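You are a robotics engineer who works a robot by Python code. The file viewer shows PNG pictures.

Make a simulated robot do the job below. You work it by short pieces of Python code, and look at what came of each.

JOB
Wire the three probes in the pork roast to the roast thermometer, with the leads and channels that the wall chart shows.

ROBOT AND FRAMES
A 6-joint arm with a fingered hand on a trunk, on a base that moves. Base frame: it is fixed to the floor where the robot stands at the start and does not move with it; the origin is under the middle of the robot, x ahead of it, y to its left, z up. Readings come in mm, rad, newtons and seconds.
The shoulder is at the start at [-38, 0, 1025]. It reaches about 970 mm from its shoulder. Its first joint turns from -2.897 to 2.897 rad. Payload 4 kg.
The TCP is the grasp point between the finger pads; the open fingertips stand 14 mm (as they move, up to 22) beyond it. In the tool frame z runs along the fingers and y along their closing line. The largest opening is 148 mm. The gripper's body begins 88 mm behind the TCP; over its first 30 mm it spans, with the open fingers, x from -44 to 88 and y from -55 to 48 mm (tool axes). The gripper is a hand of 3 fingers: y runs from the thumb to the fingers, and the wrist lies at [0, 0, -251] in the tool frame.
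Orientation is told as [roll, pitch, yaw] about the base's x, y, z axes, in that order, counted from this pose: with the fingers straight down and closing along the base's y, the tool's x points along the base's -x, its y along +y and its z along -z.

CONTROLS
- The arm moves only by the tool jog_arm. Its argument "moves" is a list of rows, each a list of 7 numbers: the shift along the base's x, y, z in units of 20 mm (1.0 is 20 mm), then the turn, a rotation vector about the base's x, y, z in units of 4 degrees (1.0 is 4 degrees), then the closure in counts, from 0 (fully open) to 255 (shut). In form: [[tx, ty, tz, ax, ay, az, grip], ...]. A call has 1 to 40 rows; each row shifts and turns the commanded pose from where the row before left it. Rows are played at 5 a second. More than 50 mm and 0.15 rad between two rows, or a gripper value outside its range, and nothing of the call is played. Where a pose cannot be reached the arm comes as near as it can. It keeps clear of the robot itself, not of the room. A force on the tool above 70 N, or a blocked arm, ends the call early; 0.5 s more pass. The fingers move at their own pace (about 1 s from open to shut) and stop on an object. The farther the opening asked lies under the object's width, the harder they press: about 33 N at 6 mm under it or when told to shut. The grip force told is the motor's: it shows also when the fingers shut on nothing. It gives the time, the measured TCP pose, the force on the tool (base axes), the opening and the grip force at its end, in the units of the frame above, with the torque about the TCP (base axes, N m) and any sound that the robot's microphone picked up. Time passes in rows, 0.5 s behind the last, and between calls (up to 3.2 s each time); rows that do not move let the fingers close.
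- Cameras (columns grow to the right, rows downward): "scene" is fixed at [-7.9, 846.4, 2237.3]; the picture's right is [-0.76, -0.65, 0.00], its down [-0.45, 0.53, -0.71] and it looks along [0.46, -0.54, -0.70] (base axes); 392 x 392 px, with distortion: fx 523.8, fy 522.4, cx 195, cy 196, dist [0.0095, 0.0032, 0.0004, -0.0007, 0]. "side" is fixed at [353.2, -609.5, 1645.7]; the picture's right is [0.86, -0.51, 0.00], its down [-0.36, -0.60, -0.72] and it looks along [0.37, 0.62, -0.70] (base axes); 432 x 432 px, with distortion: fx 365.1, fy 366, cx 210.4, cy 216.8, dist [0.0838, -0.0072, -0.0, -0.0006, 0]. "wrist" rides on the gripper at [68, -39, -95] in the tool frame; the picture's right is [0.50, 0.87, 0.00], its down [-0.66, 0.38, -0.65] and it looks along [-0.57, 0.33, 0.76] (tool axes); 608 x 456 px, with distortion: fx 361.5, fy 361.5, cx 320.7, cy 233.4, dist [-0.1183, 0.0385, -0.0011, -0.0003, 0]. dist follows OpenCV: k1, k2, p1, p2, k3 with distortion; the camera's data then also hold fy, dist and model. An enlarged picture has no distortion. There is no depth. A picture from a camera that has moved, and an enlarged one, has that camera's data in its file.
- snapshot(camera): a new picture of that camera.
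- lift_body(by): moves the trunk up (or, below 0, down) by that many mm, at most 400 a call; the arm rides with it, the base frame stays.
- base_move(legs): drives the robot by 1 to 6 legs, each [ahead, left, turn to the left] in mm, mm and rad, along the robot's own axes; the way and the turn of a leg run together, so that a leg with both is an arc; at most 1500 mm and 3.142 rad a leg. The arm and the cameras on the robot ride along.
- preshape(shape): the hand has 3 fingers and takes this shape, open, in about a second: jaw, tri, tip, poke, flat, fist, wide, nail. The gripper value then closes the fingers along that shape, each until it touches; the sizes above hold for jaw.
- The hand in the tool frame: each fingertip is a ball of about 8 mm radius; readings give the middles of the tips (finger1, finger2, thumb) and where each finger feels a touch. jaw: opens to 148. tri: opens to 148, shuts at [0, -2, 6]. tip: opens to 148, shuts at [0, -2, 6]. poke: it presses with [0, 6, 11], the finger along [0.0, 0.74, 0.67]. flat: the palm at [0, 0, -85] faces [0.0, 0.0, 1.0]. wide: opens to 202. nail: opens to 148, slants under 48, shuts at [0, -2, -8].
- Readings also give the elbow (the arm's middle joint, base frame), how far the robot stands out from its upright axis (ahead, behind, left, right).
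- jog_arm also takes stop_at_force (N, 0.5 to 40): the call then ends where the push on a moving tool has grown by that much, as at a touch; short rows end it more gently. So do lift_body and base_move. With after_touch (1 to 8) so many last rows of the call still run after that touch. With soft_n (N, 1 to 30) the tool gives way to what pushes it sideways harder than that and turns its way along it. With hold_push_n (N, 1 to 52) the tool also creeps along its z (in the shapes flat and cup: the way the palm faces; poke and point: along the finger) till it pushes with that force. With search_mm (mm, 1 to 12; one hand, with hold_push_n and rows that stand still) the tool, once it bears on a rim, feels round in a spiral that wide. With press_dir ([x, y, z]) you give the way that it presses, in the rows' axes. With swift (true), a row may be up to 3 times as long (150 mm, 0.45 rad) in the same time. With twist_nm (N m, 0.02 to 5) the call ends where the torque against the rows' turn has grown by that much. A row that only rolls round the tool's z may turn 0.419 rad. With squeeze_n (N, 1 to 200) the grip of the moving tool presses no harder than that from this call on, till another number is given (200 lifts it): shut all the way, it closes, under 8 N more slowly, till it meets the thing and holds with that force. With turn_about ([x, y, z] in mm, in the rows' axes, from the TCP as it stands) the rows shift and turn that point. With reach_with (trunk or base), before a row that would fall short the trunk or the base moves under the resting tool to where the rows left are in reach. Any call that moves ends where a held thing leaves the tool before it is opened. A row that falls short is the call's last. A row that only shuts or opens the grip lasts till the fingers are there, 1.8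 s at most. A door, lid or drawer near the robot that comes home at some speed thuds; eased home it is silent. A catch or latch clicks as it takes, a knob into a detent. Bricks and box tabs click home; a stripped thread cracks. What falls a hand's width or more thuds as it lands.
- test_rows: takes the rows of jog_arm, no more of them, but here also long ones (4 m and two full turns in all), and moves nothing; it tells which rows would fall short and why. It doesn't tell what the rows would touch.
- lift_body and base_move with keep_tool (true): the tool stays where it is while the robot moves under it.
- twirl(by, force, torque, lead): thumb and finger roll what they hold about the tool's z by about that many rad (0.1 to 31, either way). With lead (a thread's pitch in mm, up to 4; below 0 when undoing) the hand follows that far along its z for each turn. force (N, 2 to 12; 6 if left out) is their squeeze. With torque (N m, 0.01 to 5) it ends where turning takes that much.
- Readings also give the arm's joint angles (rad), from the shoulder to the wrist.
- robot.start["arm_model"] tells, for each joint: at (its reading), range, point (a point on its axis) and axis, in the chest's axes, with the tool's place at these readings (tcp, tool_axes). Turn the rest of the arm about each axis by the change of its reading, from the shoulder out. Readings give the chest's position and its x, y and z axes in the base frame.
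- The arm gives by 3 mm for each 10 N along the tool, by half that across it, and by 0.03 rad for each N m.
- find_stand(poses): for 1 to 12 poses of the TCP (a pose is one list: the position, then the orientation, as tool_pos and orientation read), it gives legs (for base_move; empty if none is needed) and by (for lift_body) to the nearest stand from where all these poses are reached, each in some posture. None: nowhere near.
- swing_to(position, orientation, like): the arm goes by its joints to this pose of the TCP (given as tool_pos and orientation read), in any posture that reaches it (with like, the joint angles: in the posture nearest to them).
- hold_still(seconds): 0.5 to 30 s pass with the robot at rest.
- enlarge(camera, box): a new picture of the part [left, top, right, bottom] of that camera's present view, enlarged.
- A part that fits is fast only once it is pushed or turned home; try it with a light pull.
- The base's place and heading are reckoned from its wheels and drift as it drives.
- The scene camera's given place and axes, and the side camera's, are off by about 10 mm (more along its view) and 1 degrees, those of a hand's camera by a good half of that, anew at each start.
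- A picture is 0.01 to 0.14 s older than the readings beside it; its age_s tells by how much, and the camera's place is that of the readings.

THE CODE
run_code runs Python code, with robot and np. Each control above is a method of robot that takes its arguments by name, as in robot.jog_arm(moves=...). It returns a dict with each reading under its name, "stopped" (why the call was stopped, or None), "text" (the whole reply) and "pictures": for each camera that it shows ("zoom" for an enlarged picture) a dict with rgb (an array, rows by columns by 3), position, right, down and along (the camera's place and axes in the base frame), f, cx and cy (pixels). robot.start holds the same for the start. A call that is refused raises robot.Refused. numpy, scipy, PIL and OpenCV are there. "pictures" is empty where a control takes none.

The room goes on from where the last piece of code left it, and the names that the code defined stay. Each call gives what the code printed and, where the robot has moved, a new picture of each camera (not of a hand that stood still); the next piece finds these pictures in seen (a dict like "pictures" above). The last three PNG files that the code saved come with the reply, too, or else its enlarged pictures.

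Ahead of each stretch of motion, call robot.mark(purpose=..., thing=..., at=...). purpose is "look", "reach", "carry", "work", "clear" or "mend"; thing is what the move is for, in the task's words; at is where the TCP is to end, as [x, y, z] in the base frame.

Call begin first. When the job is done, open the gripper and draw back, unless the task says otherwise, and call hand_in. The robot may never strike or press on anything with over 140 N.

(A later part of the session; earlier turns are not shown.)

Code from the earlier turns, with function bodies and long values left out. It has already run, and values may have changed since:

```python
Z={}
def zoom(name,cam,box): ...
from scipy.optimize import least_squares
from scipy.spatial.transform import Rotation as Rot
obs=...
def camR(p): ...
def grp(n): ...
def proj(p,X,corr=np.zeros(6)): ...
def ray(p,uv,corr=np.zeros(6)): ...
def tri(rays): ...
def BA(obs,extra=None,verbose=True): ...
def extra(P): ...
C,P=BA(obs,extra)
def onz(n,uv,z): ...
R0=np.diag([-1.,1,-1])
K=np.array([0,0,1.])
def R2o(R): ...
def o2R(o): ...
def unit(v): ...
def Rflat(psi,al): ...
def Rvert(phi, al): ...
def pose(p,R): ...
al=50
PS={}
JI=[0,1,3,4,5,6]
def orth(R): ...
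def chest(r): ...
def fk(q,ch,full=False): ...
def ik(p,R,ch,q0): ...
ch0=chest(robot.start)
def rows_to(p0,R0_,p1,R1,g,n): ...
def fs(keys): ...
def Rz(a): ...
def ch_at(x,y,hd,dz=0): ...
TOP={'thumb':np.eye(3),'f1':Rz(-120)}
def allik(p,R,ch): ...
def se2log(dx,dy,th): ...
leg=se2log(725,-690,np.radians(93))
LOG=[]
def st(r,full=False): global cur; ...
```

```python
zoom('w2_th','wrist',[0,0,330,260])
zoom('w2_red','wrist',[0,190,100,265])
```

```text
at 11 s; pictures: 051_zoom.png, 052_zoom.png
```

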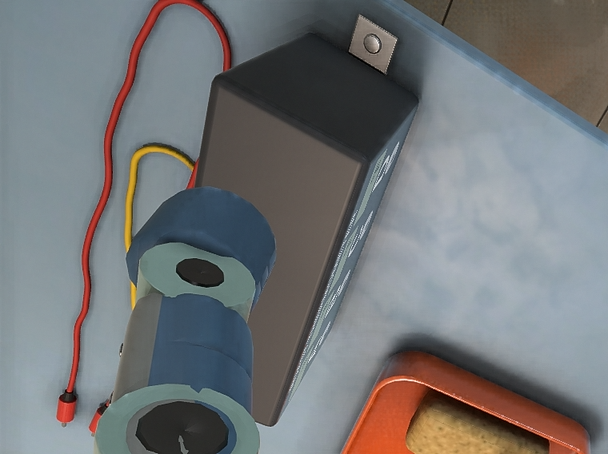

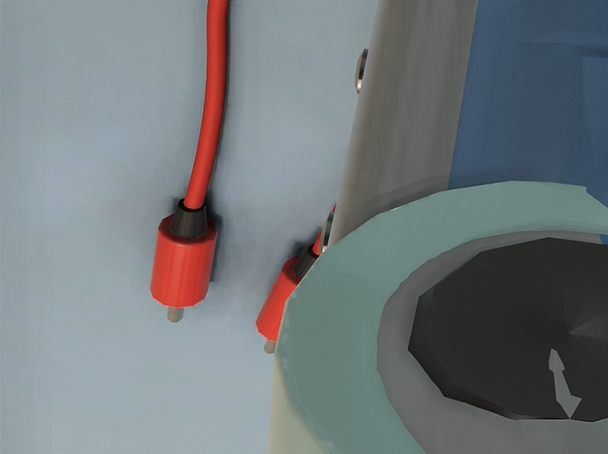

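```python
chn=chest(cur);print(cur['cut short'])
for dy in (60,105,140):
    ch=(chn[0]+[0,dy,0],chn[1]);print('dy',dy)
    for k in ['Y1','Y2','R1','R2','A','D','G1','pork-135','pota-135','stuf-135']: print(' ',k,[q for q in allik(PS[k][0],PS[k][1]@TOP['f1'],ch) if q[4]>0])
st(robot.base_move(legs=[[110,0,0]]),True)
```

```text
leg 1
dy 60
  Y1 [array([0.29, 1.02, 0.79, 0.85, 0.44, 0.04])]
  Y2 [array([0.34, 1.1 , 0.63, 0.77, 0.52, 0.13])]
  R1 [array([ 0.37,  0.78,  1.3 ,  1.49,  0.18, -0.51])]
  R2 [array([ 0.46,  0.84,  1.19,  1.33,  0.37, -0.47])]
  A [array([-0.19,  0.56,  1.63, -0.98,  1.21, -2.91])]
  D [array([-0.25,  0.31,  2.15, -1.05,  1.1 , -2.63])]
  G1 [array([-0.36,  0.95,  0.95,  0.23,  1.89, -1.75])]
  pork-135 [array([-0.29,  0.88,  0.57, -0.71,  1.24, -0.84])]
  pota-135 [array([-0.33,  0.53,  1.31, -0.86,  0.99, -0.51])]
  stuf-135 [array([-0.37,  0.33,  1.7 , -0.97,  0.9 , -0.28])]
dy 105
  Y1 [array([ 0.31,  0.86,  1.12,  1.21,  0.37, -0.36])]
  Y2 [array([ 0.36,  0.91,  1.02,  1.12,  0.41, -0.27])]
  R1 [array([ 0.4 ,  0.69,  1.51,  2.02,  0.22, -1.05])]
  R2 [array([ 0.49,  0.74,  1.41,  1.63,  0.38, -0.8 ])]
  A [array([-0.21,  0.48,  1.8 , -1.  ,  1.17, -2.81])]
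  D [array([-0.28,  0.25,  2.29, -1.06,  1.08, -2.54])]
  G1 [array([-0.39,  0.82,  1.22,  0.24,  1.75, -1.75])]
  pork-135 [array([-0.32,  0.67,  0.98, -0.78,  1.11, -0.67])]
  pota-135 [array([-0.36,  0.42,  1.51, -0.91,  0.95, -0.4 ])]
  stuf-135 [array([-0.41,  0.24,  1.86, -1.01,  0.9 , -0.19])]
dy 140
  Y1 [array([ 0.32,  0.77,  1.32,  1.48,  0.36, -0.66])]
  Y2 [array([ 0.38,  0.81,  1.23,  1.37,  0.39, -0.55])]
  R1 [array([ 0.42,  0.62,  1.65,  2.23,  0.28, -1.29])]
  R2 [array([ 0.51,  0.67,  1.56,  1.8 ,  0.41, -1.  ])]
  A [array([-0.23,  0.42,  1.93, -1.02,  1.15, -2.75])]
  D [array([-0.32,  0.2 ,  2.4 , -1.06,  1.07, -2.48])]
  G1 [array([-0.41,  0.74,  1.39,  0.25,  1.65, -1.76])]
  pork-135 [array([-0.34,  0.56,  1.19, -0.82,  1.06, -0.58])]
  pota-135 [array([-0.38,  0.35,  1.64, -0.95,  0.94, -0.32])]
  stuf-135 [array([-0.45,  0.18,  1.97, -1.04,  0.9 , -0.12])]
t: 12.4
tool_pos: [738.6, -220.6, 1141.4]
orientation: [0.001, 0.001, 1.619]
wrist_force: [-0.3, -0.1, 0.1]
torque: [-0.04, -0.05, -0.02]
gripper_width: 148.2
grip_force: 0.1
shape: tip
fingertips: [[71.2, 41.1, 6.0], [-70.4, 41.0, 6.1], [-0.4, -81.5, 6.2]]
joint angles: [0.106, -0.194, 0.0, 1.703, 0.019, 1.443, -1.677]
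elbow: [716.1, -568.8, 1397.4]
trunk travel left (down, up): [-175.0, 142.0]
robot x, y, heading: [721.7, -566.8, 1.616]
stands out: [428.0, 313.0, 359.0, 260.0]
chest position: [725.7, -633.8, 1030.4]
chest axes: [[-0.0463, 0.9811, -0.1881], [-0.9989, -0.0472, 0.0], [-0.0089, 0.1879, 0.9821]]
at 12 s; pictures: scene, wrist, side
```

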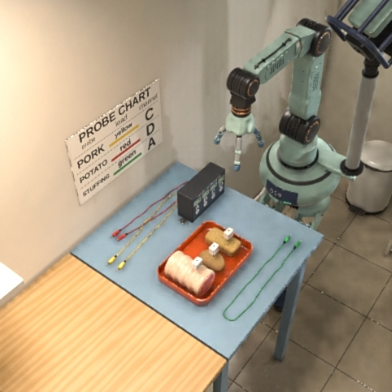

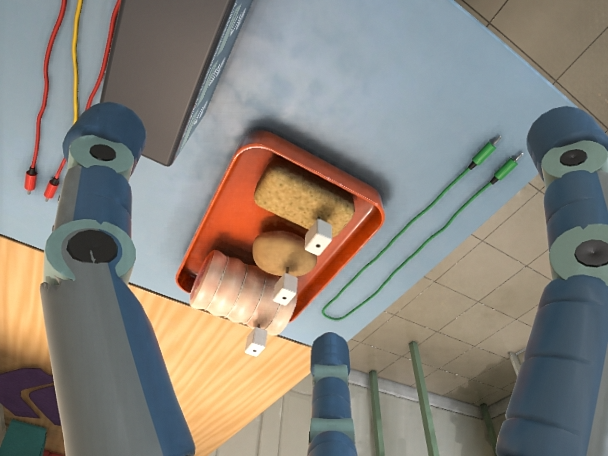

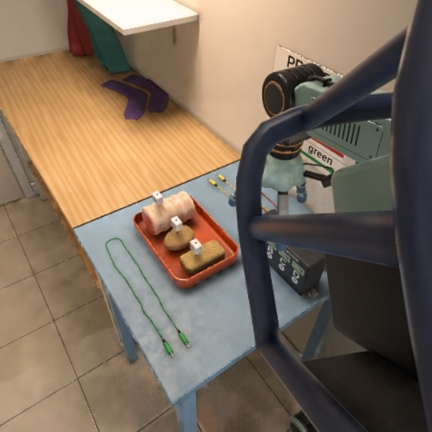

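```python
zoom('w3_probes','wrist',[195,212,395,362])
zoom('w3_green','wrist',[445,120,545,195])
zoom('w3_red','wrist',[0,140,100,215]);
```

```text
at 12 s; pictures: 055_zoom.png, 056_zoom.png, 057_zoom.png
```

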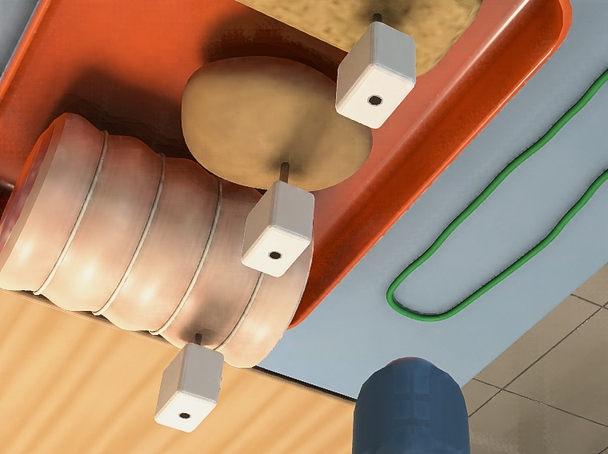

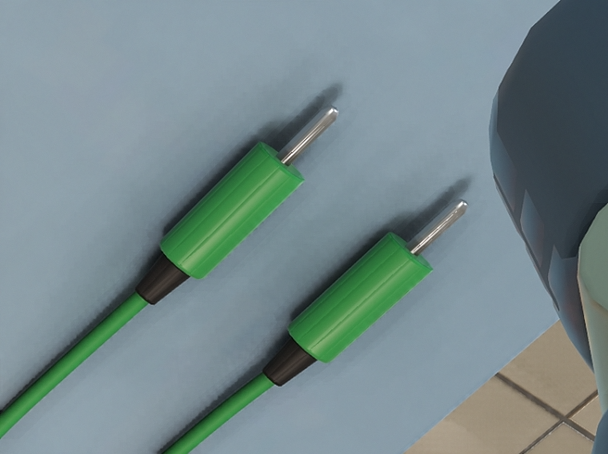

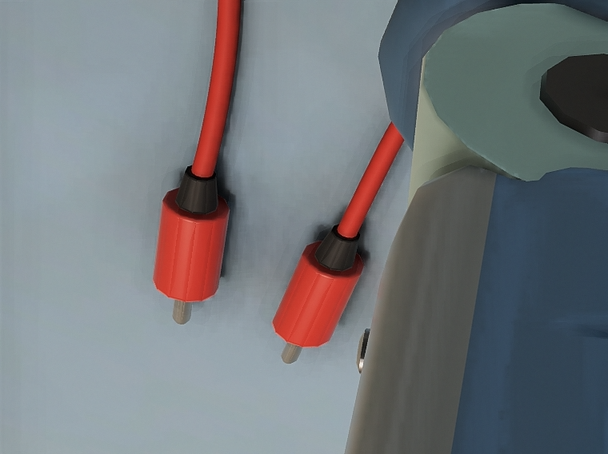

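```python
obs.update({
'w2_probes':{'stuf':(326.5,118),'pota':(240.5,255),'pork':(157.5,405.5)},
'w2_green':{'G1t':(418,181),'G2t':(288,106.5),'G1b':(259,320),'G2b':(133,254)},
'w2_red':{'R2t':(175,319),'R2b':(193,205)},
'w3_probes':{'stuf':(375,100.5),'pota':(275,255),'pork':(184.5,415.5)},
'w3_green':{'G1t':(465,203),'G2t':(336,109.5),'G1b':(271,377),'G2b':(143,296)},
'w3_red':{'R2t':(181,320),'R1t':(289,360),'R2b':(203,173),'R1b':(347,233)},
})
def shot(n): return n.split('_')[0]
def epoch(n):
    s=shot(n)
    return 0 if s in('w','s','c') or s[0] in 'sc' else (2 if s=='w2' else 3)
def moved(p,d,piv=np.array([720.,-570,0])):
    q=dict(p);R=Rot.from_euler('z',d[2]).as_matrix()
    q['position']=R@(np.array(p['position'])-piv)+piv+[d[0],d[1],0]
    for k in('right','down','along'): q[k]=R@np.array(p[k])
    return q
def BA2(obs,extra=None,show=None,X_init=None):
    names=sorted({k for o in obs.values() for k in o});names=[n for n in names if sum(n in o for o in obs.values())>=2]
    X0=np.array([tri([ray(Z[i],o[n]) for i,o in obs.items() if n in o]) for n in names])
    G=['wrist','side','scene'];SH=sorted({shot(i) for i in obs if i[0]=='w'});n0=24+6*len(SH)
    def un(x): return {g:x[6*i:6*i+6] for i,g in enumerate(G)},{0:x[18:21],2:x[21:24],3:np.zeros(3)},{s:x[24+6*i:30+6*i] for i,s in enumerate(SH)},dict(zip(names,x[n0:].reshape(-1,3)))
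    def f(x,rep=False):
        C,E,S,P=un(x);res=[]
        for i,o in obs.items():
            ks=[n for n in o if n in P]
            if not ks: continue
            e=np.atleast_2d(proj(moved(Z[i],E[epoch(i)]),np.array([P[n] for n in ks]),C[grp(i)]+S.get(shot(i),0)))-np.array([o[n] for n in ks])
            s=np.array([3. if n[0]=='t' else (2. if n[-1] in 'tb' else 1.) for n in ks])[:,None]
            if rep and np.abs(e/s).max()>2: print(' big',i,dict(zip(ks,e)))
            res+=list((e/s).ravel())
        for g in G:
            k=0.5 if g=='wrist' else 1
            res+=list(C[g][:3]/(7*k))+list(C[g][3:]/(0.012*k))
        for s in SH: res+=list(S[s][:3]/0.7)+list(S[s][3:]/0.002)
        for e in(0,2): res+=list(E[e]/[30,30,0.04])
        if extra: res+=list(extra(P))
        return np.array(res)
    s=least_squares(f,np.r_[np.zeros(n0),X0.ravel()],x_scale='jac',loss='soft_l1')
    C,E,S,P=un(s.x);f(s.x,True)
    print('rms',np.sqrt(np.mean(s.fun**2)))
    for g in G: print(g,C[g][:3],np.degrees(C[g][3:]))
    for e in(0,2): print('epoch',e,E[e][:2],np.degrees(E[e][2]))
    for k in SH: print(k,S[k][:3],np.degrees(S[k][3:]))
    for n in names:
        if show is None or n in show: print(n,P[n])
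    return C,E,S,P
C,E,SHc,P=BA2(obs,extra)
def cam(n): return moved(Z[n],E[epoch(n)])
def onz(n,uv,z):
    o,v=ray(cam(n),uv,C[grp(n)]);return o+v*(z-o[2])/v[2]
for n,a,b in [('w3_red',(156,250),(226,254)),('w3_green',(190,212),(228,247)),('w_green',(276,133),(254,183))]:
    o,v=ray(cam(n),a,C['wrist']);o,w=ray(cam(n),b,C['wrist']);m=onz(n,np.mean([a,b],0),851);print(n,'dia',np.linalg.norm(m-o)*np.arccos(v@w))
```

```text
rms 0.36529783494540946
wrist [-0.49 -1.26 -3.21] [ 0.01 -0.62 -0.36]
side [ 3.63 -3.04  1.29] [-0.37  0.43 -0.24]
scene [-7.09  8.94  1.82] [-0.45 -0.36 -0.12]
epoch 0 [-17.52   5.45] -1.6573862802600754
epoch 2 [-0.72 -0.57] 0.06403980895871844
w [-0.01 -0.11 -0.02] [0.02 0.01 0.02]
w2 [ 0.   -0.01  0.01] [-0.   -0.02 -0.01]
w3 [-0.01  0.07 -0.09] [-0.02 -0.03 -0.03]
A [ 813.2  -104.78  884.5 ]
B [ 814.4  -152.91  884.43]
C [ 815.99 -200.73  884.35]
D [ 817.45 -248.31  884.39]
G1b [ 470.46 -196.26  851.5 ]
G1t [ 471.64 -247.83  852.38]
G2b [ 511.04 -195.34  852.08]
G2t [ 511.83 -247.    852.45]
R1b [954.02 105.46 852.59]
R1t [962.65 155.97 852.36]
R2b [984.86 105.8  852.53]
R2t [986.81 157.06 852.29]
Y1b [875.01 193.33 853.31]
Y1t [868.97 244.23 852.35]
Y2b [914.38 198.24 852.62]
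Y2t [909.63 248.93 852.44]
pork [628.84 124.27 981.67]
pota [636.18  31.62 956.59]
screwL [846.23 -63.81 848.54]
stuf [643.38 -57.04 946.5 ]
tBL [880.98 -77.59 962.27]
tBR [ 886.21 -272.05  961.85]
tFL [812.85 -80.08 963.24]
tFR [ 820.88 -274.65  962.47]
w3_red dia 13.015952257067907
w3_green dia 10.952292394534886
w_green dia 12.141665540382508
at 12 s; pictures: none, as the robot has not moved
```

```python
from scipy.interpolate import CubicSpline,PchipInterpolator
TF=TOP['f1']           # real tool = virtual tool (top finger at -y) @ TF
def now(r=None):
    r=r or cur;return np.array(r['tool_pos']),o2R(r['orientation'])
def qnow(): return np.array(cur['joint angles'])[JI]
def g_of(w): return float(np.clip(255*(1-w/148.2),0,255))
def mkrows(path,p=None,R=None):
    if p is None: p,R=now()
    rows=[]
    for a,B,g in path:
        rows.append([*map(float,(a-p)/20),*map(float,np.degrees(Rot.from_matrix(B@R.T).as_rotvec())/4),float(g)]);p,R=a,B
    return rows
def ease(n,a=True,b=True):
    t=np.linspace(0,1,201);v=np.ones(201)
    if a: v*=np.clip(0.25+t/0.2,0,1)
    if b: v*=np.clip(0.2+(1-t)/0.3,0,1)
    s=np.r_[0,np.cumsum((v[1:]+v[:-1])/2)];return np.interp(np.arange(1,n+1)/n,t,s/s[-1])
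def plan(way,g0,g1,step=38,rstep=0.115,gspan=(0,1),q0=None,start=None):
    """way: list of (p,R). Position by spline, orientation by joint blending."""
    ch=chest(cur);p0,Ra=start or now();q=qnow() if q0 is None else q0
    qs=[ik(p0,Ra,ch,q)[0]];ps=[p0];Rs=[Ra]
    for w in way:
        p,R=w[:2];c=[ik(p,R,ch,qs[-1])]
        if c[0][1]>0.5 or c[0][0][4]<0 or np.abs(c[0][0]-qs[-1]).max()>1.5:
            c=[(a,0) for a in allik(p,R,ch) if a[4]>0] or c
        b=min(c,key=lambda s:np.abs(s[0]-qs[-1]).sum())
        if b[1]>0.5: print('unreachable',p,b)
        qs.append(b[0]);ps.append(np.array(p));Rs.append(R)
    qs=np.array(qs);ps=np.array(ps)
    L=np.r_[0,np.cumsum([max(np.linalg.norm(ps[i+1]-ps[i])/step,Rot.from_matrix(Rs[i+1]@Rs[i].T).magnitude()/rstep,1e-3) for i in range(len(ps)-1)])]
    fp=PchipInterpolator(L,ps);fq=PchipInterpolator(L,qs)
    u=np.linspace(0,L[-1],240);PP=fp(u);RR=[fk(a,ch)[1] for a in fq(u)]
    ds=[max(np.linalg.norm(PP[i+1]-PP[i])/step,Rot.from_matrix(RR[i+1]@RR[i].T).magnitude()/rstep) for i in range(239)]
    s=np.r_[0,np.cumsum(ds)];n=max(2,int(np.ceil(s[-1]*1.22)))
    uu=np.interp(ease(n)*s[-1],s,u)
    gg=np.interp(np.arange(1,n+1)/n,gspan,[g0,g1])
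    path=[(fp(a),fk(fq(a),ch)[1],g) for a,g in zip(uu,gg)];path[-1]=(ps[-1],Rs[-1],g1)
    return path
def boxd(X,c,h,yaw=0):
    d=np.abs((X-c)@Rz(yaw))-h;return np.linalg.norm(np.maximum(d,0),axis=-1)+np.minimum(d.max(-1),0)
ZT=846.
OBS={'thermo':(np.array([850,-176,904.]),np.array([35,99,59.]),1.7),'wall':(np.array([1166,0,1200.]),np.array([100,900,900.]),1.2),
 'table':(np.array([740,0,ZT-50]),np.array([320,320,50.]),1.5),'pork':(np.array([665,122,890.]),np.array([70,42,45.]),0),'tray':(np.array([660,35,860.]),np.array([105,155,14.]),1.5),
 'food':(np.array([660,-15,880.]),np.array([62,75,28.]),0)}
for k in('pork','pota','stuf'): OBS['p_'+k]=(P[k]-K*25,np.array([11,11,25.]),0)
def spheres(p,R,g,q,ch):
    r=8+74*(1-g/255);S=[]
    for a in np.radians([30,150,-90]):
        e=np.array([np.cos(a),np.sin(a),0])
        for rr,z,s in[(r,6,8),(r+14*(g/255),-10,10),(max(r*.8,38),-38,12),(max(r*.6,38),-62,12),(36,-88,13)]: S.append(('fing',p+R@(e*rr+K*z),s))
    S+=[('palm',p+R@[0,0,-115],50),('palm',p+R@[0,0,-150],42),('neck',p+R@[0,0,-195],42),('cam',p+R@[70,-40,-100],24),('wrist',p+R@[0,0,-251],58)]
    pts=fk(q,ch,True)[2]
    for t in(.25,.5,.75,1): S.append(('fore',pts[4]*(1-t)+pts[3]*t,54))
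    return S
def check(path,q0=None,thr=25):
    ch=chest(cur);q=qnow() if q0 is None else q0;best={};Q=[q];em=0
    for i,(p,R,g) in enumerate(path):
        q,e=ik(p,R,ch,q);Q.append(q);em=max(em,e)
        for nm,X,s in spheres(p,R,g,q,ch):
            for o,b in OBS.items():
                d=boxd(X,*b)-s
                if d<best.get((nm,o),(1e9,))[0]: best[(nm,o)]=(round(float(d)),i)
    Q=np.array(Q);print('rows',len(path),'ikerr',round(em,1),'max dq',np.abs(np.diff(Q,axis=0)).max(0),'minJ6',Q[:,4].min().round(2),'end q',q)
    print({k:v for k,v in best.items() if v[0]<thr});return q
AL=48
def grasp_pose(tip,boot,al=AL,s=35.5,zt=None,rf=16.5):
    d=tip-boot;d[2]=0;d=unit(d);Rv=Rflat(np.degrees(np.arctan2(d[1],d[0])),al)
    m=tip-d*s;m[2]=(zt or ZT)+8
    return m-Rv@[0,rf/2,6],Rv@TF
pg,Rg=grasp_pose(P['Y1t'],P['Y1b']);print(pg)
pre=pg-Rg[:,2]*25+K*22
path=plan([(pre,Rg)],0,g_of(28),gspan=(0,.85));check(path)
rows=mkrows(path);print(np.array([a for a,_,_ in path]).round());print(robot.test_rows(moves=rows)['text'])
```

```text
[873.03 210.03 864.15]
rows 28 ikerr 0.0 max dq [0.04 0.04 0.04 0.06 0.05 0.08] minJ6 0.39 end q [ 0.33  0.74  1.21  1.05  0.39 -0.19]
{}
[[ 741. -214. 1137.]
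 [ 744. -203. 1131.]
 [ 749. -189. 1123.]
 [ 755. -172. 1113.]
 [ 761. -152. 1102.]
 [ 768. -133. 1091.]
 [ 774. -115. 1080.]
 [ 780.  -96. 1069.]
 [ 786.  -78. 1059.]
 [ 792.  -61. 1049.]
 [ 797.  -43. 1039.]
 [ 803.  -26. 1029.]
 [ 809.   -9. 1019.]
 [ 815.    8. 1009.]
 [ 820.   25.  999.]
 [ 826.   42.  990.]
 [ 831.   58.  980.]
 [ 836.   75.  971.]
 [ 842.   91.  961.]
 [ 847.  107.  952.]
 [ 853.  123.  942.]
 [ 858.  139.  934.]
 [ 862.  152.  926.]
 [ 866.  164.  919.]
 [ 869.  174.  913.]
 [ 872.  182.  909.]
 [ 874.  187.  905.]
 [ 875.  192.  903.]]
every row is in reach
fingertips at the last pose, as now bent (base frame): [[869.0, 250.0, 961.0], [949.0, 176.0, 869.0], [808.0, 160.0, 870.0]]
at 12 s; pictures: scene, wrist, side
```

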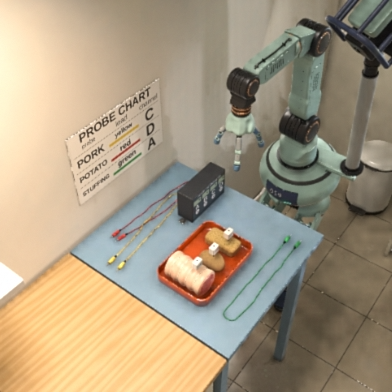

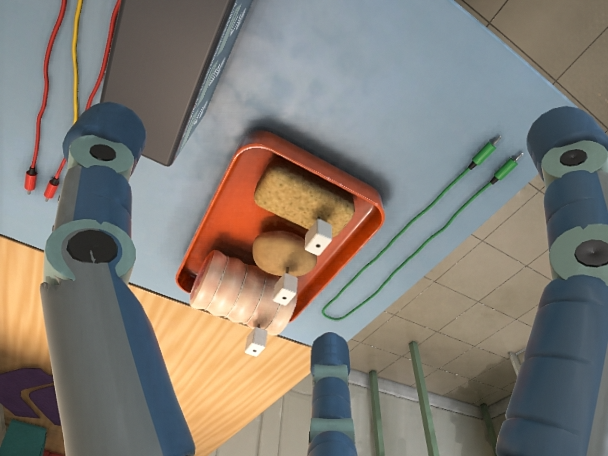

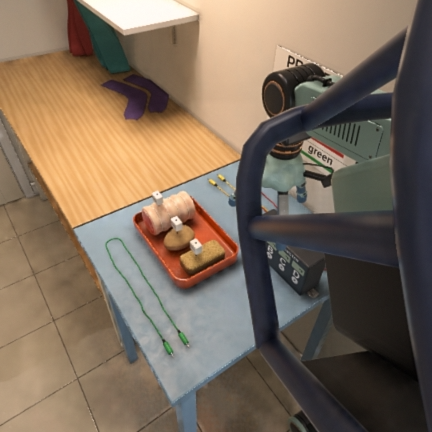

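```python
robot.mark(purpose='reach',thing='yellow lead, first plug',at=[float(a) for a in pg])
st(robot.jog_arm(moves=rows),True)
print(pre,R2o(Rg))
```

```text
t: 18.5
tool_pos: [876.1, 190.7, 903.7]
orientation: [0.502, 0.694, -0.744]
wrist_force: [0.0, 0.4, -0.4]
torque: [0.04, 0.0, -0.03]
gripper_width: 26.9
grip_force: 0.0
shape: tip
fingertips: [[19.5, 11.3, 5.9], [-19.1, 11.3, 6.4], [0.5, -21.8, 5.4]]
joint angles: [0.332, 0.744, 0.0, 1.199, 1.018, 0.394, -0.164]
elbow: [801.0, -291.1, 1223.3]
joints allow a turn about the tool's z of: [3.142, -2.793]
trunk travel left (down, up): [-175.0, 142.0]
robot x, y, heading: [721.7, -566.3, 1.616]
stands out: [781.0, 313.0, 359.0, 260.0]
chest position: [725.7, -634.0, 1030.4]
chest axes: [[-0.0464, 0.9812, -0.1874], [-0.9989, -0.0472, 0.0], [-0.0088, 0.1872, 0.9823]]
[875.22 191.58 902.87] [ 0.51  0.7  -0.74]
at 18 s; pictures: scene, wrist, side
```

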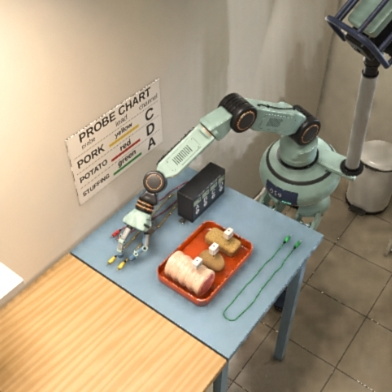

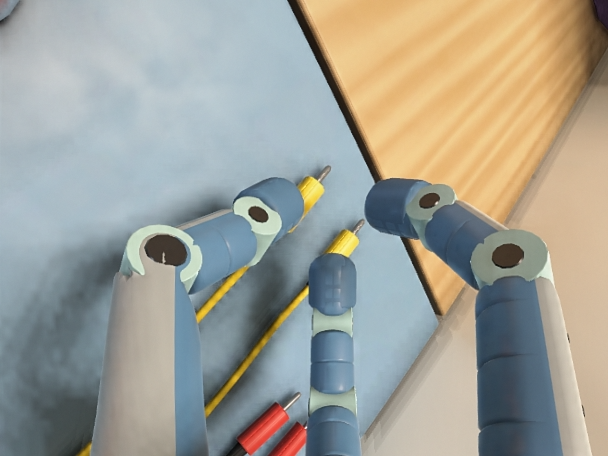

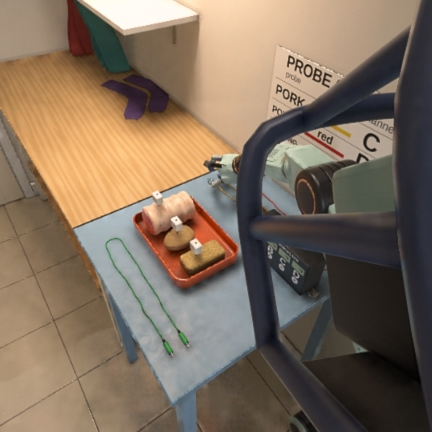

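```python
zoom('w4_a','wrist',[225,150,465,330])
zoom('w4_b','wrist',[215,366,335,456])
zoom('c4','scene',[95,205,165,275])
def tips(r=None):
    r=r or cur;p,R=now(r);return np.array(r['fingertips'])@R.T+p
print(tips())
for n in ['Y1t','Y2t','Y1b','Y2b']: print(n,proj(cam('w4_a'),P[n],C['wrist']))
print(proj(cam('w4_a'),tips(),C['wrist']));print(proj(cam('c4'),tips(),C['scene']))
for n in ['R1t','R2t']: print(n,proj(cam('w4_b'),P[n],C['wrist']))
print(Z['w4_a']['f'],(tips()-Z['w4_a']['position'])@Z['w4_a']['along'])
```

```text
[[873.83 210.11 916.38]
 [895.62 190.39 891.35]
 [857.47 185.41 892.32]]
Y1t [237.63 -36.13]
Y2t [327.12 108.63]
Y1b [ 76.58 142.1 ]
Y2b [189.94 273.05]
[[384.73 108.65]
 [244.64 276.89]
 [107.52 109.01]]
[[144.18 260.31]
 [145.9  248.5 ]
 [198.6  274.4 ]]
R1t [375.73  30.16]
R2t [471.56 124.96]
888.7 [119.38 141.61 118.91]
at 18 s; pictures: 062_zoom.png, 063_zoom.png, 064_zoom.png
```

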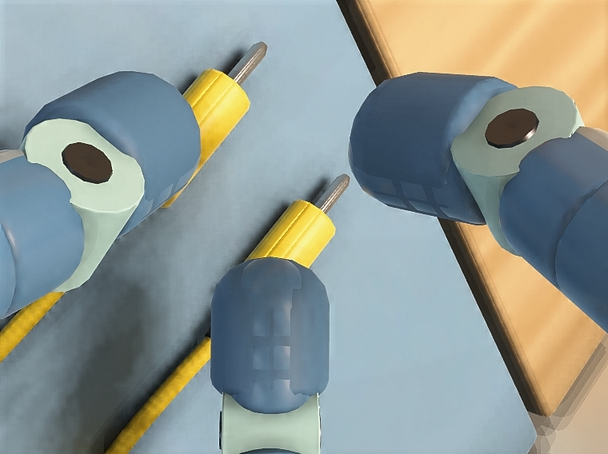

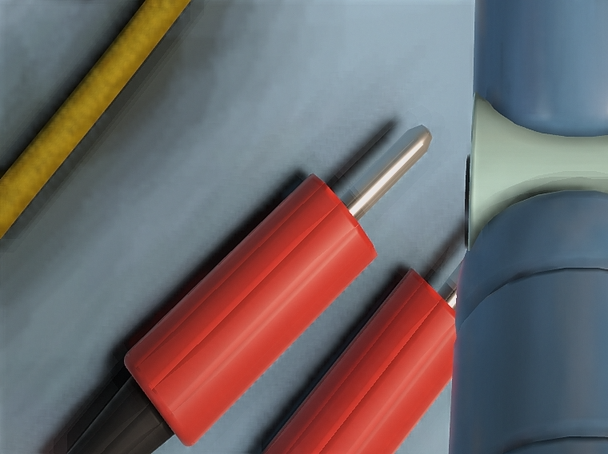

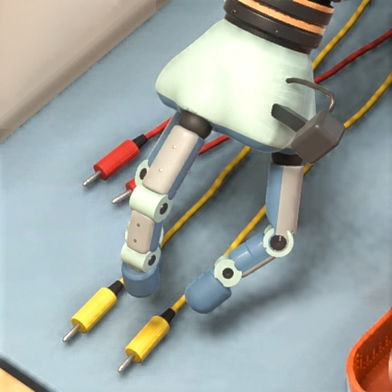

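```python
obs.update({'w4_a':{'Y1t':(264,45),'Y2t':(346,177)},'w4_b':{'R1t':(427,131)}})
Z['w3_full']=Z['w_full']
FT=[] # (picture, world point in that picture's reported frame, uv, sigma)
t4=tips()
FT+=[('w4_a',t4[0],(406,149),3),('w4_a',t4[1],(270,311),3),('w4_a',t4[2],(143,147),3),('c4',t4[0],(141,281),3),('c4',t4[2],(201,297),3)]
t0=tips(robot.start)
FT+=[('w_full',t0[0],(568,140),4),('w_full',t0[1],(330,350),1.5),('w_full',t0[2],(104,137),4)]
def epoch(n):
    s=shot(n)
    return 0 if s=='w' or s[0] in 'sc' else (2 if s=='w2' else 3)
def BA2(obs,extra=None,show=None):
    names=sorted({k for o in obs.values() for k in o});names=[n for n in names if sum(n in o for o in obs.values())>=2]
    X0=np.array([P[n] if n in P else tri([ray(Z[i],o[n]) for i,o in obs.items() if n in o]) for n in names])
    G=['wrist','side','scene'];SH=sorted({shot(i) for i in obs if i[0]=='w'});n0=24+6*len(SH)
    def un(x): return {g:x[6*i:6*i+6] for i,g in enumerate(G)},{0:x[18:21],2:x[21:24],3:np.zeros(3)},{s:x[24+6*i:30+6*i] for i,s in enumerate(SH)},dict(zip(names,x[n0:].reshape(-1,3)))
    def f(x,rep=False):
        C,E,S,P=un(x);res=[]
        for i,o in obs.items():
            ks=[n for n in o if n in P]
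            if not ks: continue
            e=np.atleast_2d(proj(moved(Z[i],E[epoch(i)]),np.array([P[n] for n in ks]),C[grp(i)]+S.get(shot(i),0)))-np.array([o[n] for n in ks])
            s=np.array([3. if n[0]=='t' else (2. if n[-1] in 'tb' else 1.) for n in ks])[:,None]
            if rep and np.abs(e/s).max()>2: print(' big',i,dict(zip(ks,e)))
            res+=list((e/s).ravel())
        for i,X,uv,s in FT:
            e=proj(Z[i] if i[0]=='w' else moved(Z[i],E[0]),X,C[grp(i)])-uv;res+=list(e/s)
            if rep: print(' ft',i,e)
        for g in G:
            k=0.6 if g=='wrist' else 1
            res+=list(C[g][:3]/(np.array([10,10,15])*k))+list(C[g][3:]/(0.014*k))
        for s in SH: res+=list(S[s][:3]/0.5)+list(S[s][3:]/0.002)
        for e in(0,2): res+=list(E[e]/[30,30,0.04])
        if extra: res+=list(extra(P))
        return np.array(res)
    s=least_squares(f,np.r_[np.zeros(n0),X0.ravel()],x_scale='jac',loss='soft_l1')
    C,E,S,P2=un(s.x);f(s.x,True)
    print('rms',np.sqrt(np.mean(s.fun**2)))
    for g in G: print(g,C[g][:3],np.degrees(C[g][3:]))
    for e in(0,2): print('epoch',e,E[e][:2],np.degrees(E[e][2]))
    for k in SH: print(k,S[k][:3],np.degrees(S[k][3:]))
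    for n in names:
        if show is None or n in show: print(n,P2[n])
    return C,E,S,P2
C,E,SHc,P=BA2(obs,extra)
```

```text
ft w4_a [-0.41  2.07]
 ft w4_a [-1.55 -5.69]
 ft w4_a [-0.08  4.09]
 ft c4 [ 4.38 -3.16]
 ft c4 [-0.81 -5.12]
 ft w_full [ 0.44 -7.87]
 ft w_full [ 6.87 -4.38]
 ft w_full [21.3  -6.81]
rms 0.6581451821052192
wrist [ -4.6   -6.65 -10.02] [-0.02 -0.61 -0.44]
side [ 1.63  1.66 -3.59] [-0.38  0.41 -0.29]
scene [3.01 7.86 8.54] [-0.4  -0.35 -0.15]
epoch 0 [-1.33  6.96] -1.621651716100209
epoch 2 [-0.56  0.23] 0.06005570728785308
w [ 0.   -0.02  0.04] [0.02 0.02 0.04]
w2 [ 0. -0.  0.] [ 0.   -0.01 -0.01]
w3 [-0.09  0.09 -0.08] [-0.04 -0.04 -0.04]
w4 [-0.13  0.19 -0.18] [-0.05 -0.02  0.01]
A [ 821.06 -110.2   888.43]
B [ 822.32 -158.1   888.38]
C [ 823.97 -205.7   888.3 ]
D [ 825.48 -253.04  888.34]
G1b [ 480.3  -201.63  855.28]
G1t [ 481.55 -252.93  856.16]
G2b [ 520.68 -200.66  855.89]
G2t [ 521.53 -252.06  856.24]
R1b [960.97  99.23 856.54]
R1t [969.67 150.08 856.06]
R2b [991.67  99.62 856.48]
R2t [993.61 150.72 856.15]
Y1b [882.2  186.58 857.21]
Y1t [876.38 237.3  856.18]
Y2b [921.36 191.5  856.55]
Y2t [916.65 241.74 856.2 ]
pork [637.34 117.58 984.81]
pota [644.77  25.35 959.85]
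screwL [853.79 -69.3  852.62]
stuf [652.06 -62.9  949.82]
tBL [888.49 -83.02 965.74]
tBR [ 893.87 -276.53  965.5 ]
tFL [820.73 -85.57 966.66]
tFR [ 828.9  -279.2   966.08]
at 18 s; pictures: none, as the robot has not moved
```

```python
for n,r in [('w_full',robot.start),('w2_probes',LOG[1]),('w3_probes',LOG[2]),('w4_a',LOG[3])]:
    p,R=now(r);z=Z[n];print(n,R.T@(z['position']-p),(R.T@camR(z)).T.ravel().round(3),'fk-tool',R.T@(fk(np.array(r['joint angles'])[JI],chest(r))[0]-p))
z=seen['wrist'];p,R=now();print(R.T@(z['position']-p))
for i in range(3):
    z=robot.snapshot(camera='wrist');print(z.get('tool_pos'),R.T@(z['pictures']['wrist']['position']-p))
print(z['text'])
```

```text
w_full [ 65.1 -40.2 -95.4] [ 0.5   0.87 -0.   -0.66  0.38 -0.65 -0.57  0.33  0.76] fk-tool [-2.11 -1.05 -0.58]
w2_probes [ 67.59 -39.6  -94.17] [ 0.5   0.87  0.   -0.66  0.38 -0.65 -0.57  0.33  0.76] fk-tool [-1.09 -0.71  0.31]
w3_probes [ 67.38 -39.51 -95.07] [ 0.5   0.87  0.   -0.66  0.38 -0.65 -0.57  0.33  0.76] fk-tool [ 0.16 -0.47 -1.32]
w4_a [ 68.1  -37.52 -94.41] [ 0.5   0.87 -0.   -0.66  0.38 -0.65 -0.57  0.33  0.76] fk-tool [ 0.67 -0.73  0.97]
[ 68.1  -37.52 -94.41]
None [ 68.1  -37.52 -94.41]
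None [ 68.1  -37.52 -94.41]
None [ 68.1  -37.52 -94.41]
taken
at 18 s; pictures: none, as the robot has not moved
```

```python
zoom('w4_f1','wrist',[355,165,459,243]);zoom('w4_f2','wrist',[280,245,384,323]);zoom('w4_th','wrist',[225,160,329,238]);
for n in('w4_f1','w4_f2','w4_th'): print(n,Z[n]['f'],Z[n]['cx'],Z[n]['cy'])
```

```text
w4_f1 2054.6 -195.2 397.3
w4_f2 2077.5 237.9 -66.9
w4_th 2082.4 558.9 427.5
at 18 s; pictures: 068_zoom.png, 069_zoom.png, 070_zoom.png
```

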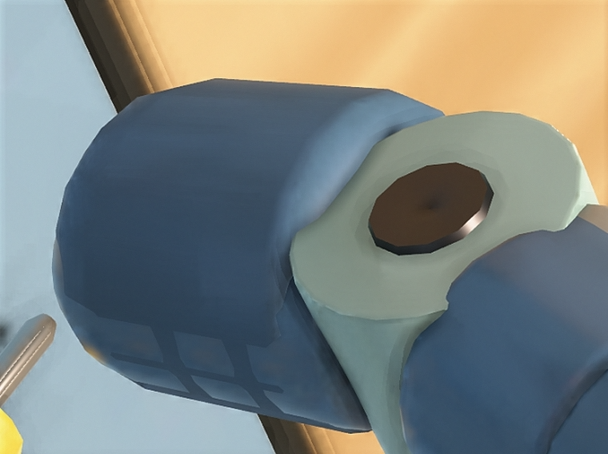

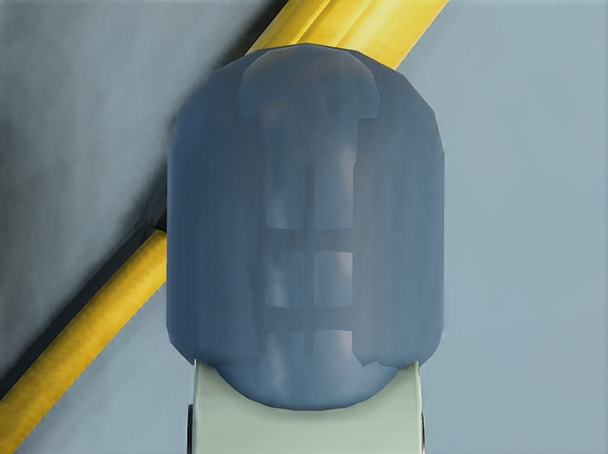

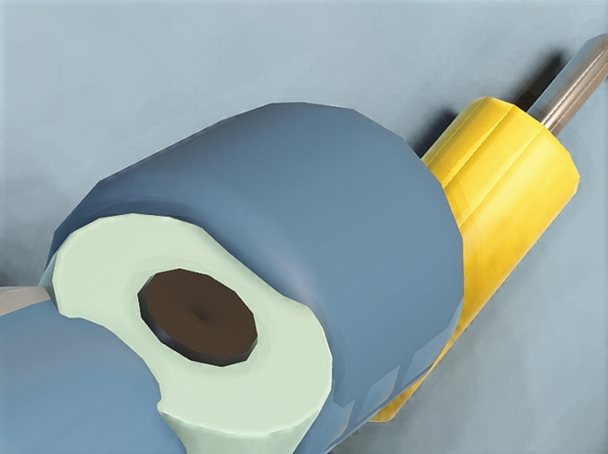

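```python
CAMOFF=np.array([68.,-39,-95]);RCT=None
RCT=orth(np.mean([now(r)[1].T@camR(Z[n]) for n,r in [('w_full',robot.start),('w2_probes',LOG[1]),('w3_probes',LOG[2]),('w4_a',LOG[3])]],0));print(RCT.T.round(4).tolist())
def toolpose(pic):
    R=orth(camR(pic))@RCT.T;return np.array(pic['position'])-R@CAMOFF,R
def t2w(pic,X):
    p,R=toolpose(pic);return np.array(X)@R.T+p
ft4=np.array(cur['fingertips']);ft0=np.array(robot.start['fingertips'])
FT=[('w4_f1',t2w(Z['w4_f1'],ft4[0]),(193,262),10),('w4_f2',t2w(Z['w4_f2'],ft4[1]),(307,162),7),('w4_th',t2w(Z['w4_th'],ft4[2]),(324,262),14),
    ('c4',t2w(Z['w4_f1'],ft4[0]),(141,281),4),('c4',t2w(Z['w4_f1'],ft4[2]),(201,297),4),('w_full',t2w(Z['w_full'],ft0[1]),(330,349),1.5)]
C,E,SHc,P=BA2(obs,extra)
for n,a,b in [('w4_b',(125,360),(190,446)),('w4_b',(315,173),(376,255))]:
    o,v=ray(cam(n),a,C['wrist']);o,w=ray(cam(n),b,C['wrist']);m=onz(n,np.mean([a,b],0),P['R1t'][2]);print(n,'dia',np.linalg.norm(m-o)*np.arccos(v@w),np.linalg.norm(m-P['R1t']))
```

```text
[[0.4995, 0.8663, -0.0002], [-0.6555, 0.3778, -0.6539], [-0.5664, 0.3268, 0.7566]]
 ft w4_f1 [-4.03 -0.22]
 ft w4_f2 [ 1.62 -7.28]
 ft w4_th [13.24 29.23]
 ft c4 [ 3.79 -4.08]
 ft c4 [-1.58 -6.11]
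 ft w_full [ 1.07 -1.16]
rms 0.4080276026619176
wrist [ -3.21  -6.56 -10.12] [-0.04 -0.76 -0.32]
side [-0.16  1.69 -5.79] [-0.37  0.56 -0.19]
scene [0.17 7.77 4.  ] [-0.39 -0.27 -0.01]
epoch 0 [-2.37  7.82] -1.616995593316546
epoch 2 [-1.03  0.13] 0.03769490181323518
w [-0.   -0.02  0.03] [0.01 0.03 0.03]
w2 [ 0.    0.01 -0.01] [ 0.   -0.02 -0.01]
w3 [-0.15  0.15 -0.12] [-0.05 -0.06 -0.03]
w4 [-0.23  0.12 -0.08] [-0.03 -0.04  0.01]
A [ 820.96 -109.93  887.9 ]
B [ 822.08 -157.97  887.84]
C [ 823.6  -205.7   887.76]
D [ 824.99 -253.19  887.8 ]
G1b [ 478.91 -200.64  854.57]
G1t [ 480.03 -252.08  855.48]
G2b [ 519.39 -199.8   855.2 ]
G2t [ 520.11 -251.33  855.59]
R1b [961.97  99.66 855.88]
R1t [970.86 150.48 855.51]
R2b [992.77  99.95 855.82]
R2t [994.9  151.23 855.52]
Y1b [883.2  187.5  856.53]
Y1t [877.35 238.55 855.56]
Y2b [922.49 192.34 855.89]
Y2t [917.83 242.82 855.59]
pork [637.26 119.02 984.49]
pota [644.44  26.47 959.44]
screwL [854.   -69.06 851.95]
stuf [651.48 -62.09 949.37]
tBL [888.61 -82.86 965.48]
tBR [ 893.47 -276.94  965.25]
tFL [820.63 -85.23 966.38]
tFR [ 828.27 -279.43  965.8 ]
w4_b dia 11.481439390040437 40.45771997753067
w4_b dia 11.65753864066062 12.79222480894159
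at 18 s; pictures: none, as the robot has not moved
```

```python
ZT=849.6
def setobs():
    global OBS
    c=(P['tFL']+P['tFR']+P['tBL']+P['tBR'])/4
    OBS['thermo']=(np.array([c[0],c[1],908.]),np.array([35,99,59.]),1.7);OBS['table']=(np.array([745,0,ZT-50]),np.array([320,320,50.]),1.5)
    OBS['wall']=(np.array([1172,0,1200.]),np.array([100,900,900.]),1.2)
    OBS['pork']=(np.array([673,117,893.]),np.array([70,42,45.]),0);OBS['tray']=(np.array([668,30,863.]),np.array([105,155,14.]),1.5);OBS['food']=(np.array([668,-20,883.]),np.array([62,75,28.]),0)
    for k in('pork','pota','stuf'): OBS['p_'+k]=(P[k]-K*25,np.array([11,11,25.]),0)
setobs()
def now(r=None):
    r=r or cur
    if 'wrist' in r.get('pictures',{}): return toolpose(r['pictures']['wrist'])
    return np.array(r['tool_pos']),o2R(r['orientation'])
def line(p1,R1,g0,g1,n,start=None,ea=(True,True)):
    p0,Ra=start or now();w=Rot.from_matrix(R1@Ra.T).as_rotvec()
    return [(p0+(p1-p0)*s,Rot.from_rotvec(w*s).as_matrix()@Ra,g0+(g1-g0)*s) for s in ease(n,*ea)]
def err(p,R):
    a,B=now();print('pose err',a-p,np.degrees(Rot.from_matrix(B@R.T).as_rotvec()))
print(list(cur['pictures']));err(pre,Rg)
pg,Rg=grasp_pose(P['Y1t'],P['Y1b']);G=g_of(28)
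tgt=pg+K*9
path=line(tgt,Rg,G,G,6);check(path)
st(robot.jog_arm(moves=mkrows(path)));err(tgt,Rg);print(tips())
zoom('w5_a','wrist',[225,130,465,310]);zoom('c5','scene',[95,215,160,280]);
print(proj(cam('w5_a'),P['Y1t'],C['wrist']),proj(cam('w5_a'),P['Y1b'],C['wrist']),proj(cam('w5_a'),P['Y2t'],C['wrist']))
```

```text
[]
pose err [ 0.88 -0.88  0.83] [-0.36 -0.07 -0.  ]
rows 6 ikerr 0.0 max dq [0.   0.02 0.01 0.01 0.   0.01] minJ6 0.39 end q [ 0.33  0.82  1.13  1.05  0.39 -0.19]
{('fing', 'table'): (7, 5)}
{'t': 19.9, 'stopped': None, 'tool_pos': [881.2, 205.3, 876.7], 'orientation': [0.503, 0.703, -0.743], 'wrist_force': [0.5, -0.3, -0.3], 'torque': [0.03, 0.04, -0.03], 'gripper_width': 26.9, 'grip_force': 0.1, 'fingertips': [[19.5, 11.3, 5.9], [-19.1, 11.3, 6.4], [0.5, -21.8, 5.4]], 'joint angles': [0.333, 0.824, 0.0, 1.126, 1.054, 0.391, -0.197]} []
pose err [-0.07  0.96 -0.05] [0.02 0.28 0.26]
[[879.   224.63 889.52]
 [900.64 205.08 864.23]
 [862.5  200.07 865.4 ]]
[312.45 120.57] [134.75 341.46] [403.27 271.05]
at 20 s; pictures: scene, wrist, side, 072_zoom.png, 073_zoom.png
```

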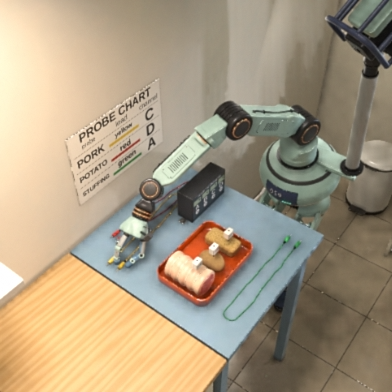

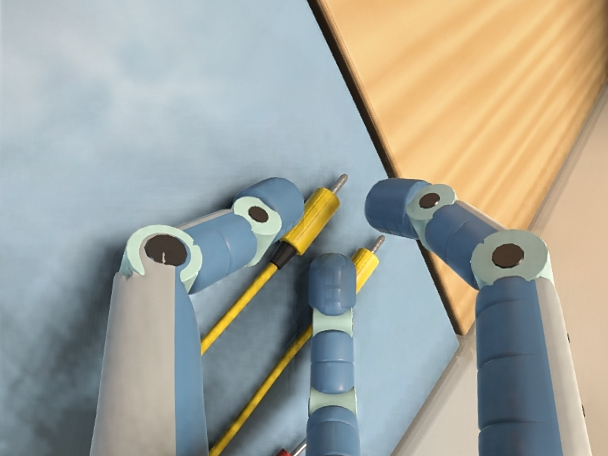

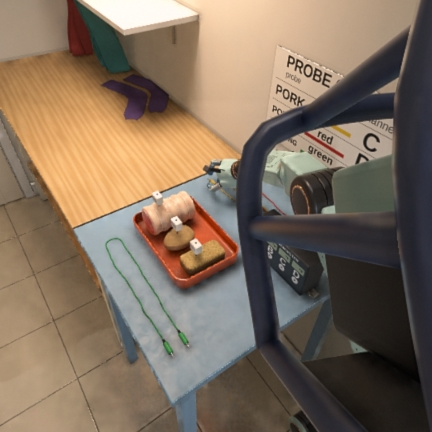

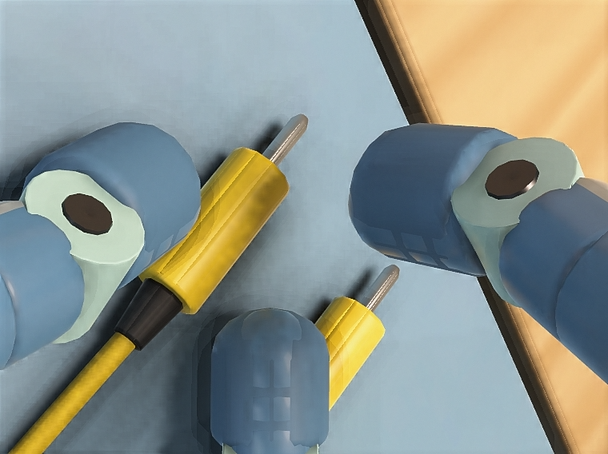

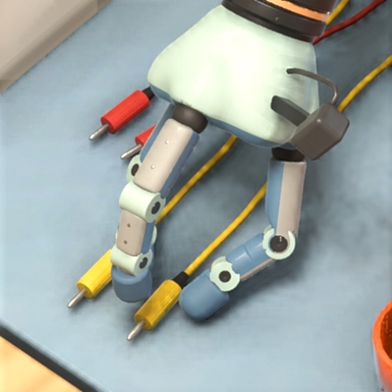

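```python
def st(r,full=False):
    global cur
    r=dict(r);r['pictures']=robot.snapshot(camera='wrist')['pictures'];cur=r
    LOG.append({k:v for k,v in r.items() if k!='pictures'})
    if full: print(r['text']);return
    skip=('pictures','text','elbow','trunk travel left (down, up)','robot x, y, heading','stands out','chest position','chest axes','shape',"joints allow a turn about the tool's z of")
    print({k:v for k,v in r.items() if k not in skip});print('cam-derived tcp',now()[0])
cur['pictures']=robot.snapshot(camera='wrist')['pictures']
print(now()[0],tips())
tp=onz('w5_a',(305,117),855.6);bt=onz('w5_a',(127,341),855.6);print(tp,bt,np.linalg.norm(tp-bt))
ff=onz('w5_a',(262,171),855.6);rr=onz('w5_a',(166,293),855.6);print(np.linalg.norm(ff-tp),np.linalg.norm(rr-tp))
pg,Rg=grasp_pose(tp,bt,s=35.);print(pg)
p,R=now()
path=[(np.r_[pg[:2],p[2]-3],Rg,G)]+[(np.r_[pg[:2],p[2]-3-1.5*i],Rg,G) for i in range(1,7)]
st(robot.jog_arm(moves=mkrows(path),stop_at_force=3));print(tips())
zoom('w6_a','wrist',[225,130,465,310]);zoom('c6','scene',[95,215,160,280]);
```

```text
[881.97 204.26 874.56] [[879.78 223.57 887.4 ]
 [901.41 204.04 862.09]
 [863.27 199.06 863.25]]
[875.74 237.38 855.6 ] [882.7  186.81 855.6 ] 51.05238040210343
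13.394250693338682 40.93438384073439
[880.37 203.76 867.75]
{'stopped': "stopped in row 5: the force on the tool changed by as much as was asked; the commanded pose now lies on the row's line, as far along as the tool got", 't': 21.5, 'tool_pos': [878.7, 203.9, 873.1], 'orientation': [0.512, 0.703, -0.724], 'wrist_force': [-0.1, 0.7, 0.1], 'torque': [0.02, 0.01, 0.0], 'gripper_width': 27.9, 'grip_force': 0.0, 'fingertips': [[19.5, 11.3, 5.9], [-19.1, 11.3, 6.4], [0.5, -21.8, 5.4]], 'touch': [None, None, [-4.6, -22.7, 15.7]], 'joint angles': [0.333, 0.829, 0.0, 1.134, 1.096, 0.393, -0.253], 'stopped in row 5': "the force on the tool changed by as much as was asked; the commanded pose now lies on the row's line, as far along as the tool got"}
cam-derived tcp [880.74 203.3  870.61]
[[878.22 222.52 883.52]
 [900.25 203.4  858.25]
 [862.18 197.89 859.18]]
at 22 s; pictures: scene, wrist, side, 078_zoom.png, 079_zoom.png
```

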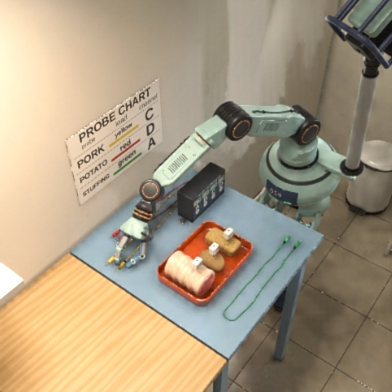

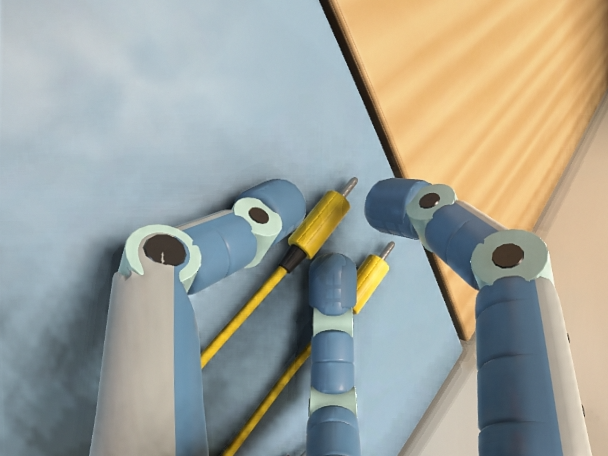

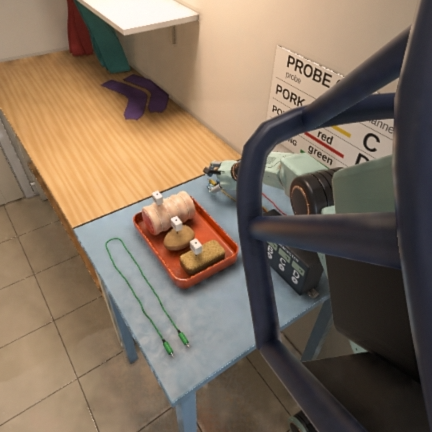

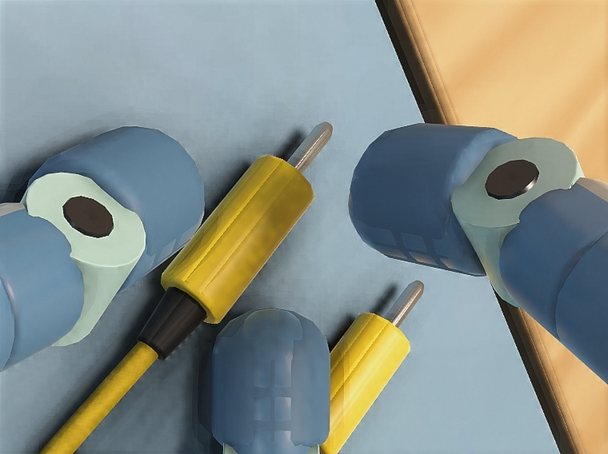

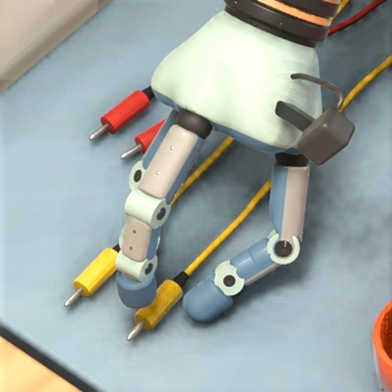

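```python
tp=onz('w6_a',(329,125),855.6);bt=onz('w6_a',(149,350),855.6);T=tips();d=unit(tp-bt);m=(T[1]+T[2])/2
print(tp,bt,'along from tip',(tp-m)@d,'lateral',np.cross(d,m-tp)[2])
rows=[[0,0,-dz/20,0,0,0,g] for dz,g in[(0.9,g_of(24)),(0.8,g_of(20)),(0.7,g_of(16)),(0.3,255),(0,255),(0,255)]]
st(robot.jog_arm(moves=rows,squeeze_n=15));print(tips())
zoom('w7_a','wrist',[245,150,425,285]);zoom('c7','scene',[95,215,160,280]);
```

```text
[876.46 237.51 855.6 ] [883.3  186.72 855.6 ] along from tip 37.17478047409763 lateral 0.20812879190040423
{'stopped': None, 't': 23.5, 'tool_pos': [878.8, 203.9, 869.0], 'orientation': [0.512, 0.702, -0.724], 'wrist_force': [-0.2, -0.2, 1.2], 'mean force': [0.35, -0.74, 1.62], 'torque': [-0.03, -0.01, -0.01], 'gripper_width': 16.9, 'grip_force': 15.5, 'fingertips': [[4.1, 1.0, -0.4], [-7.0, 7.4, 2.8], [0.1, -10.0, 1.7]], 'touch': [None, [-4.9, 2.0, 6.9], [-2.1, -7.1, 5.0]], 'joint angles': [0.333, 0.831, 0.0, 1.136, 1.105, 0.389, -0.262]}
cam-derived tcp [880.88 204.57 869.31]
[[879.39 206.78 872.6 ]
 [890.64 206.39 865.69]
 [872.51 201.45 864.5 ]]
at 24 s; pictures: scene, wrist, side, 083_zoom.png, 084_zoom.png
```

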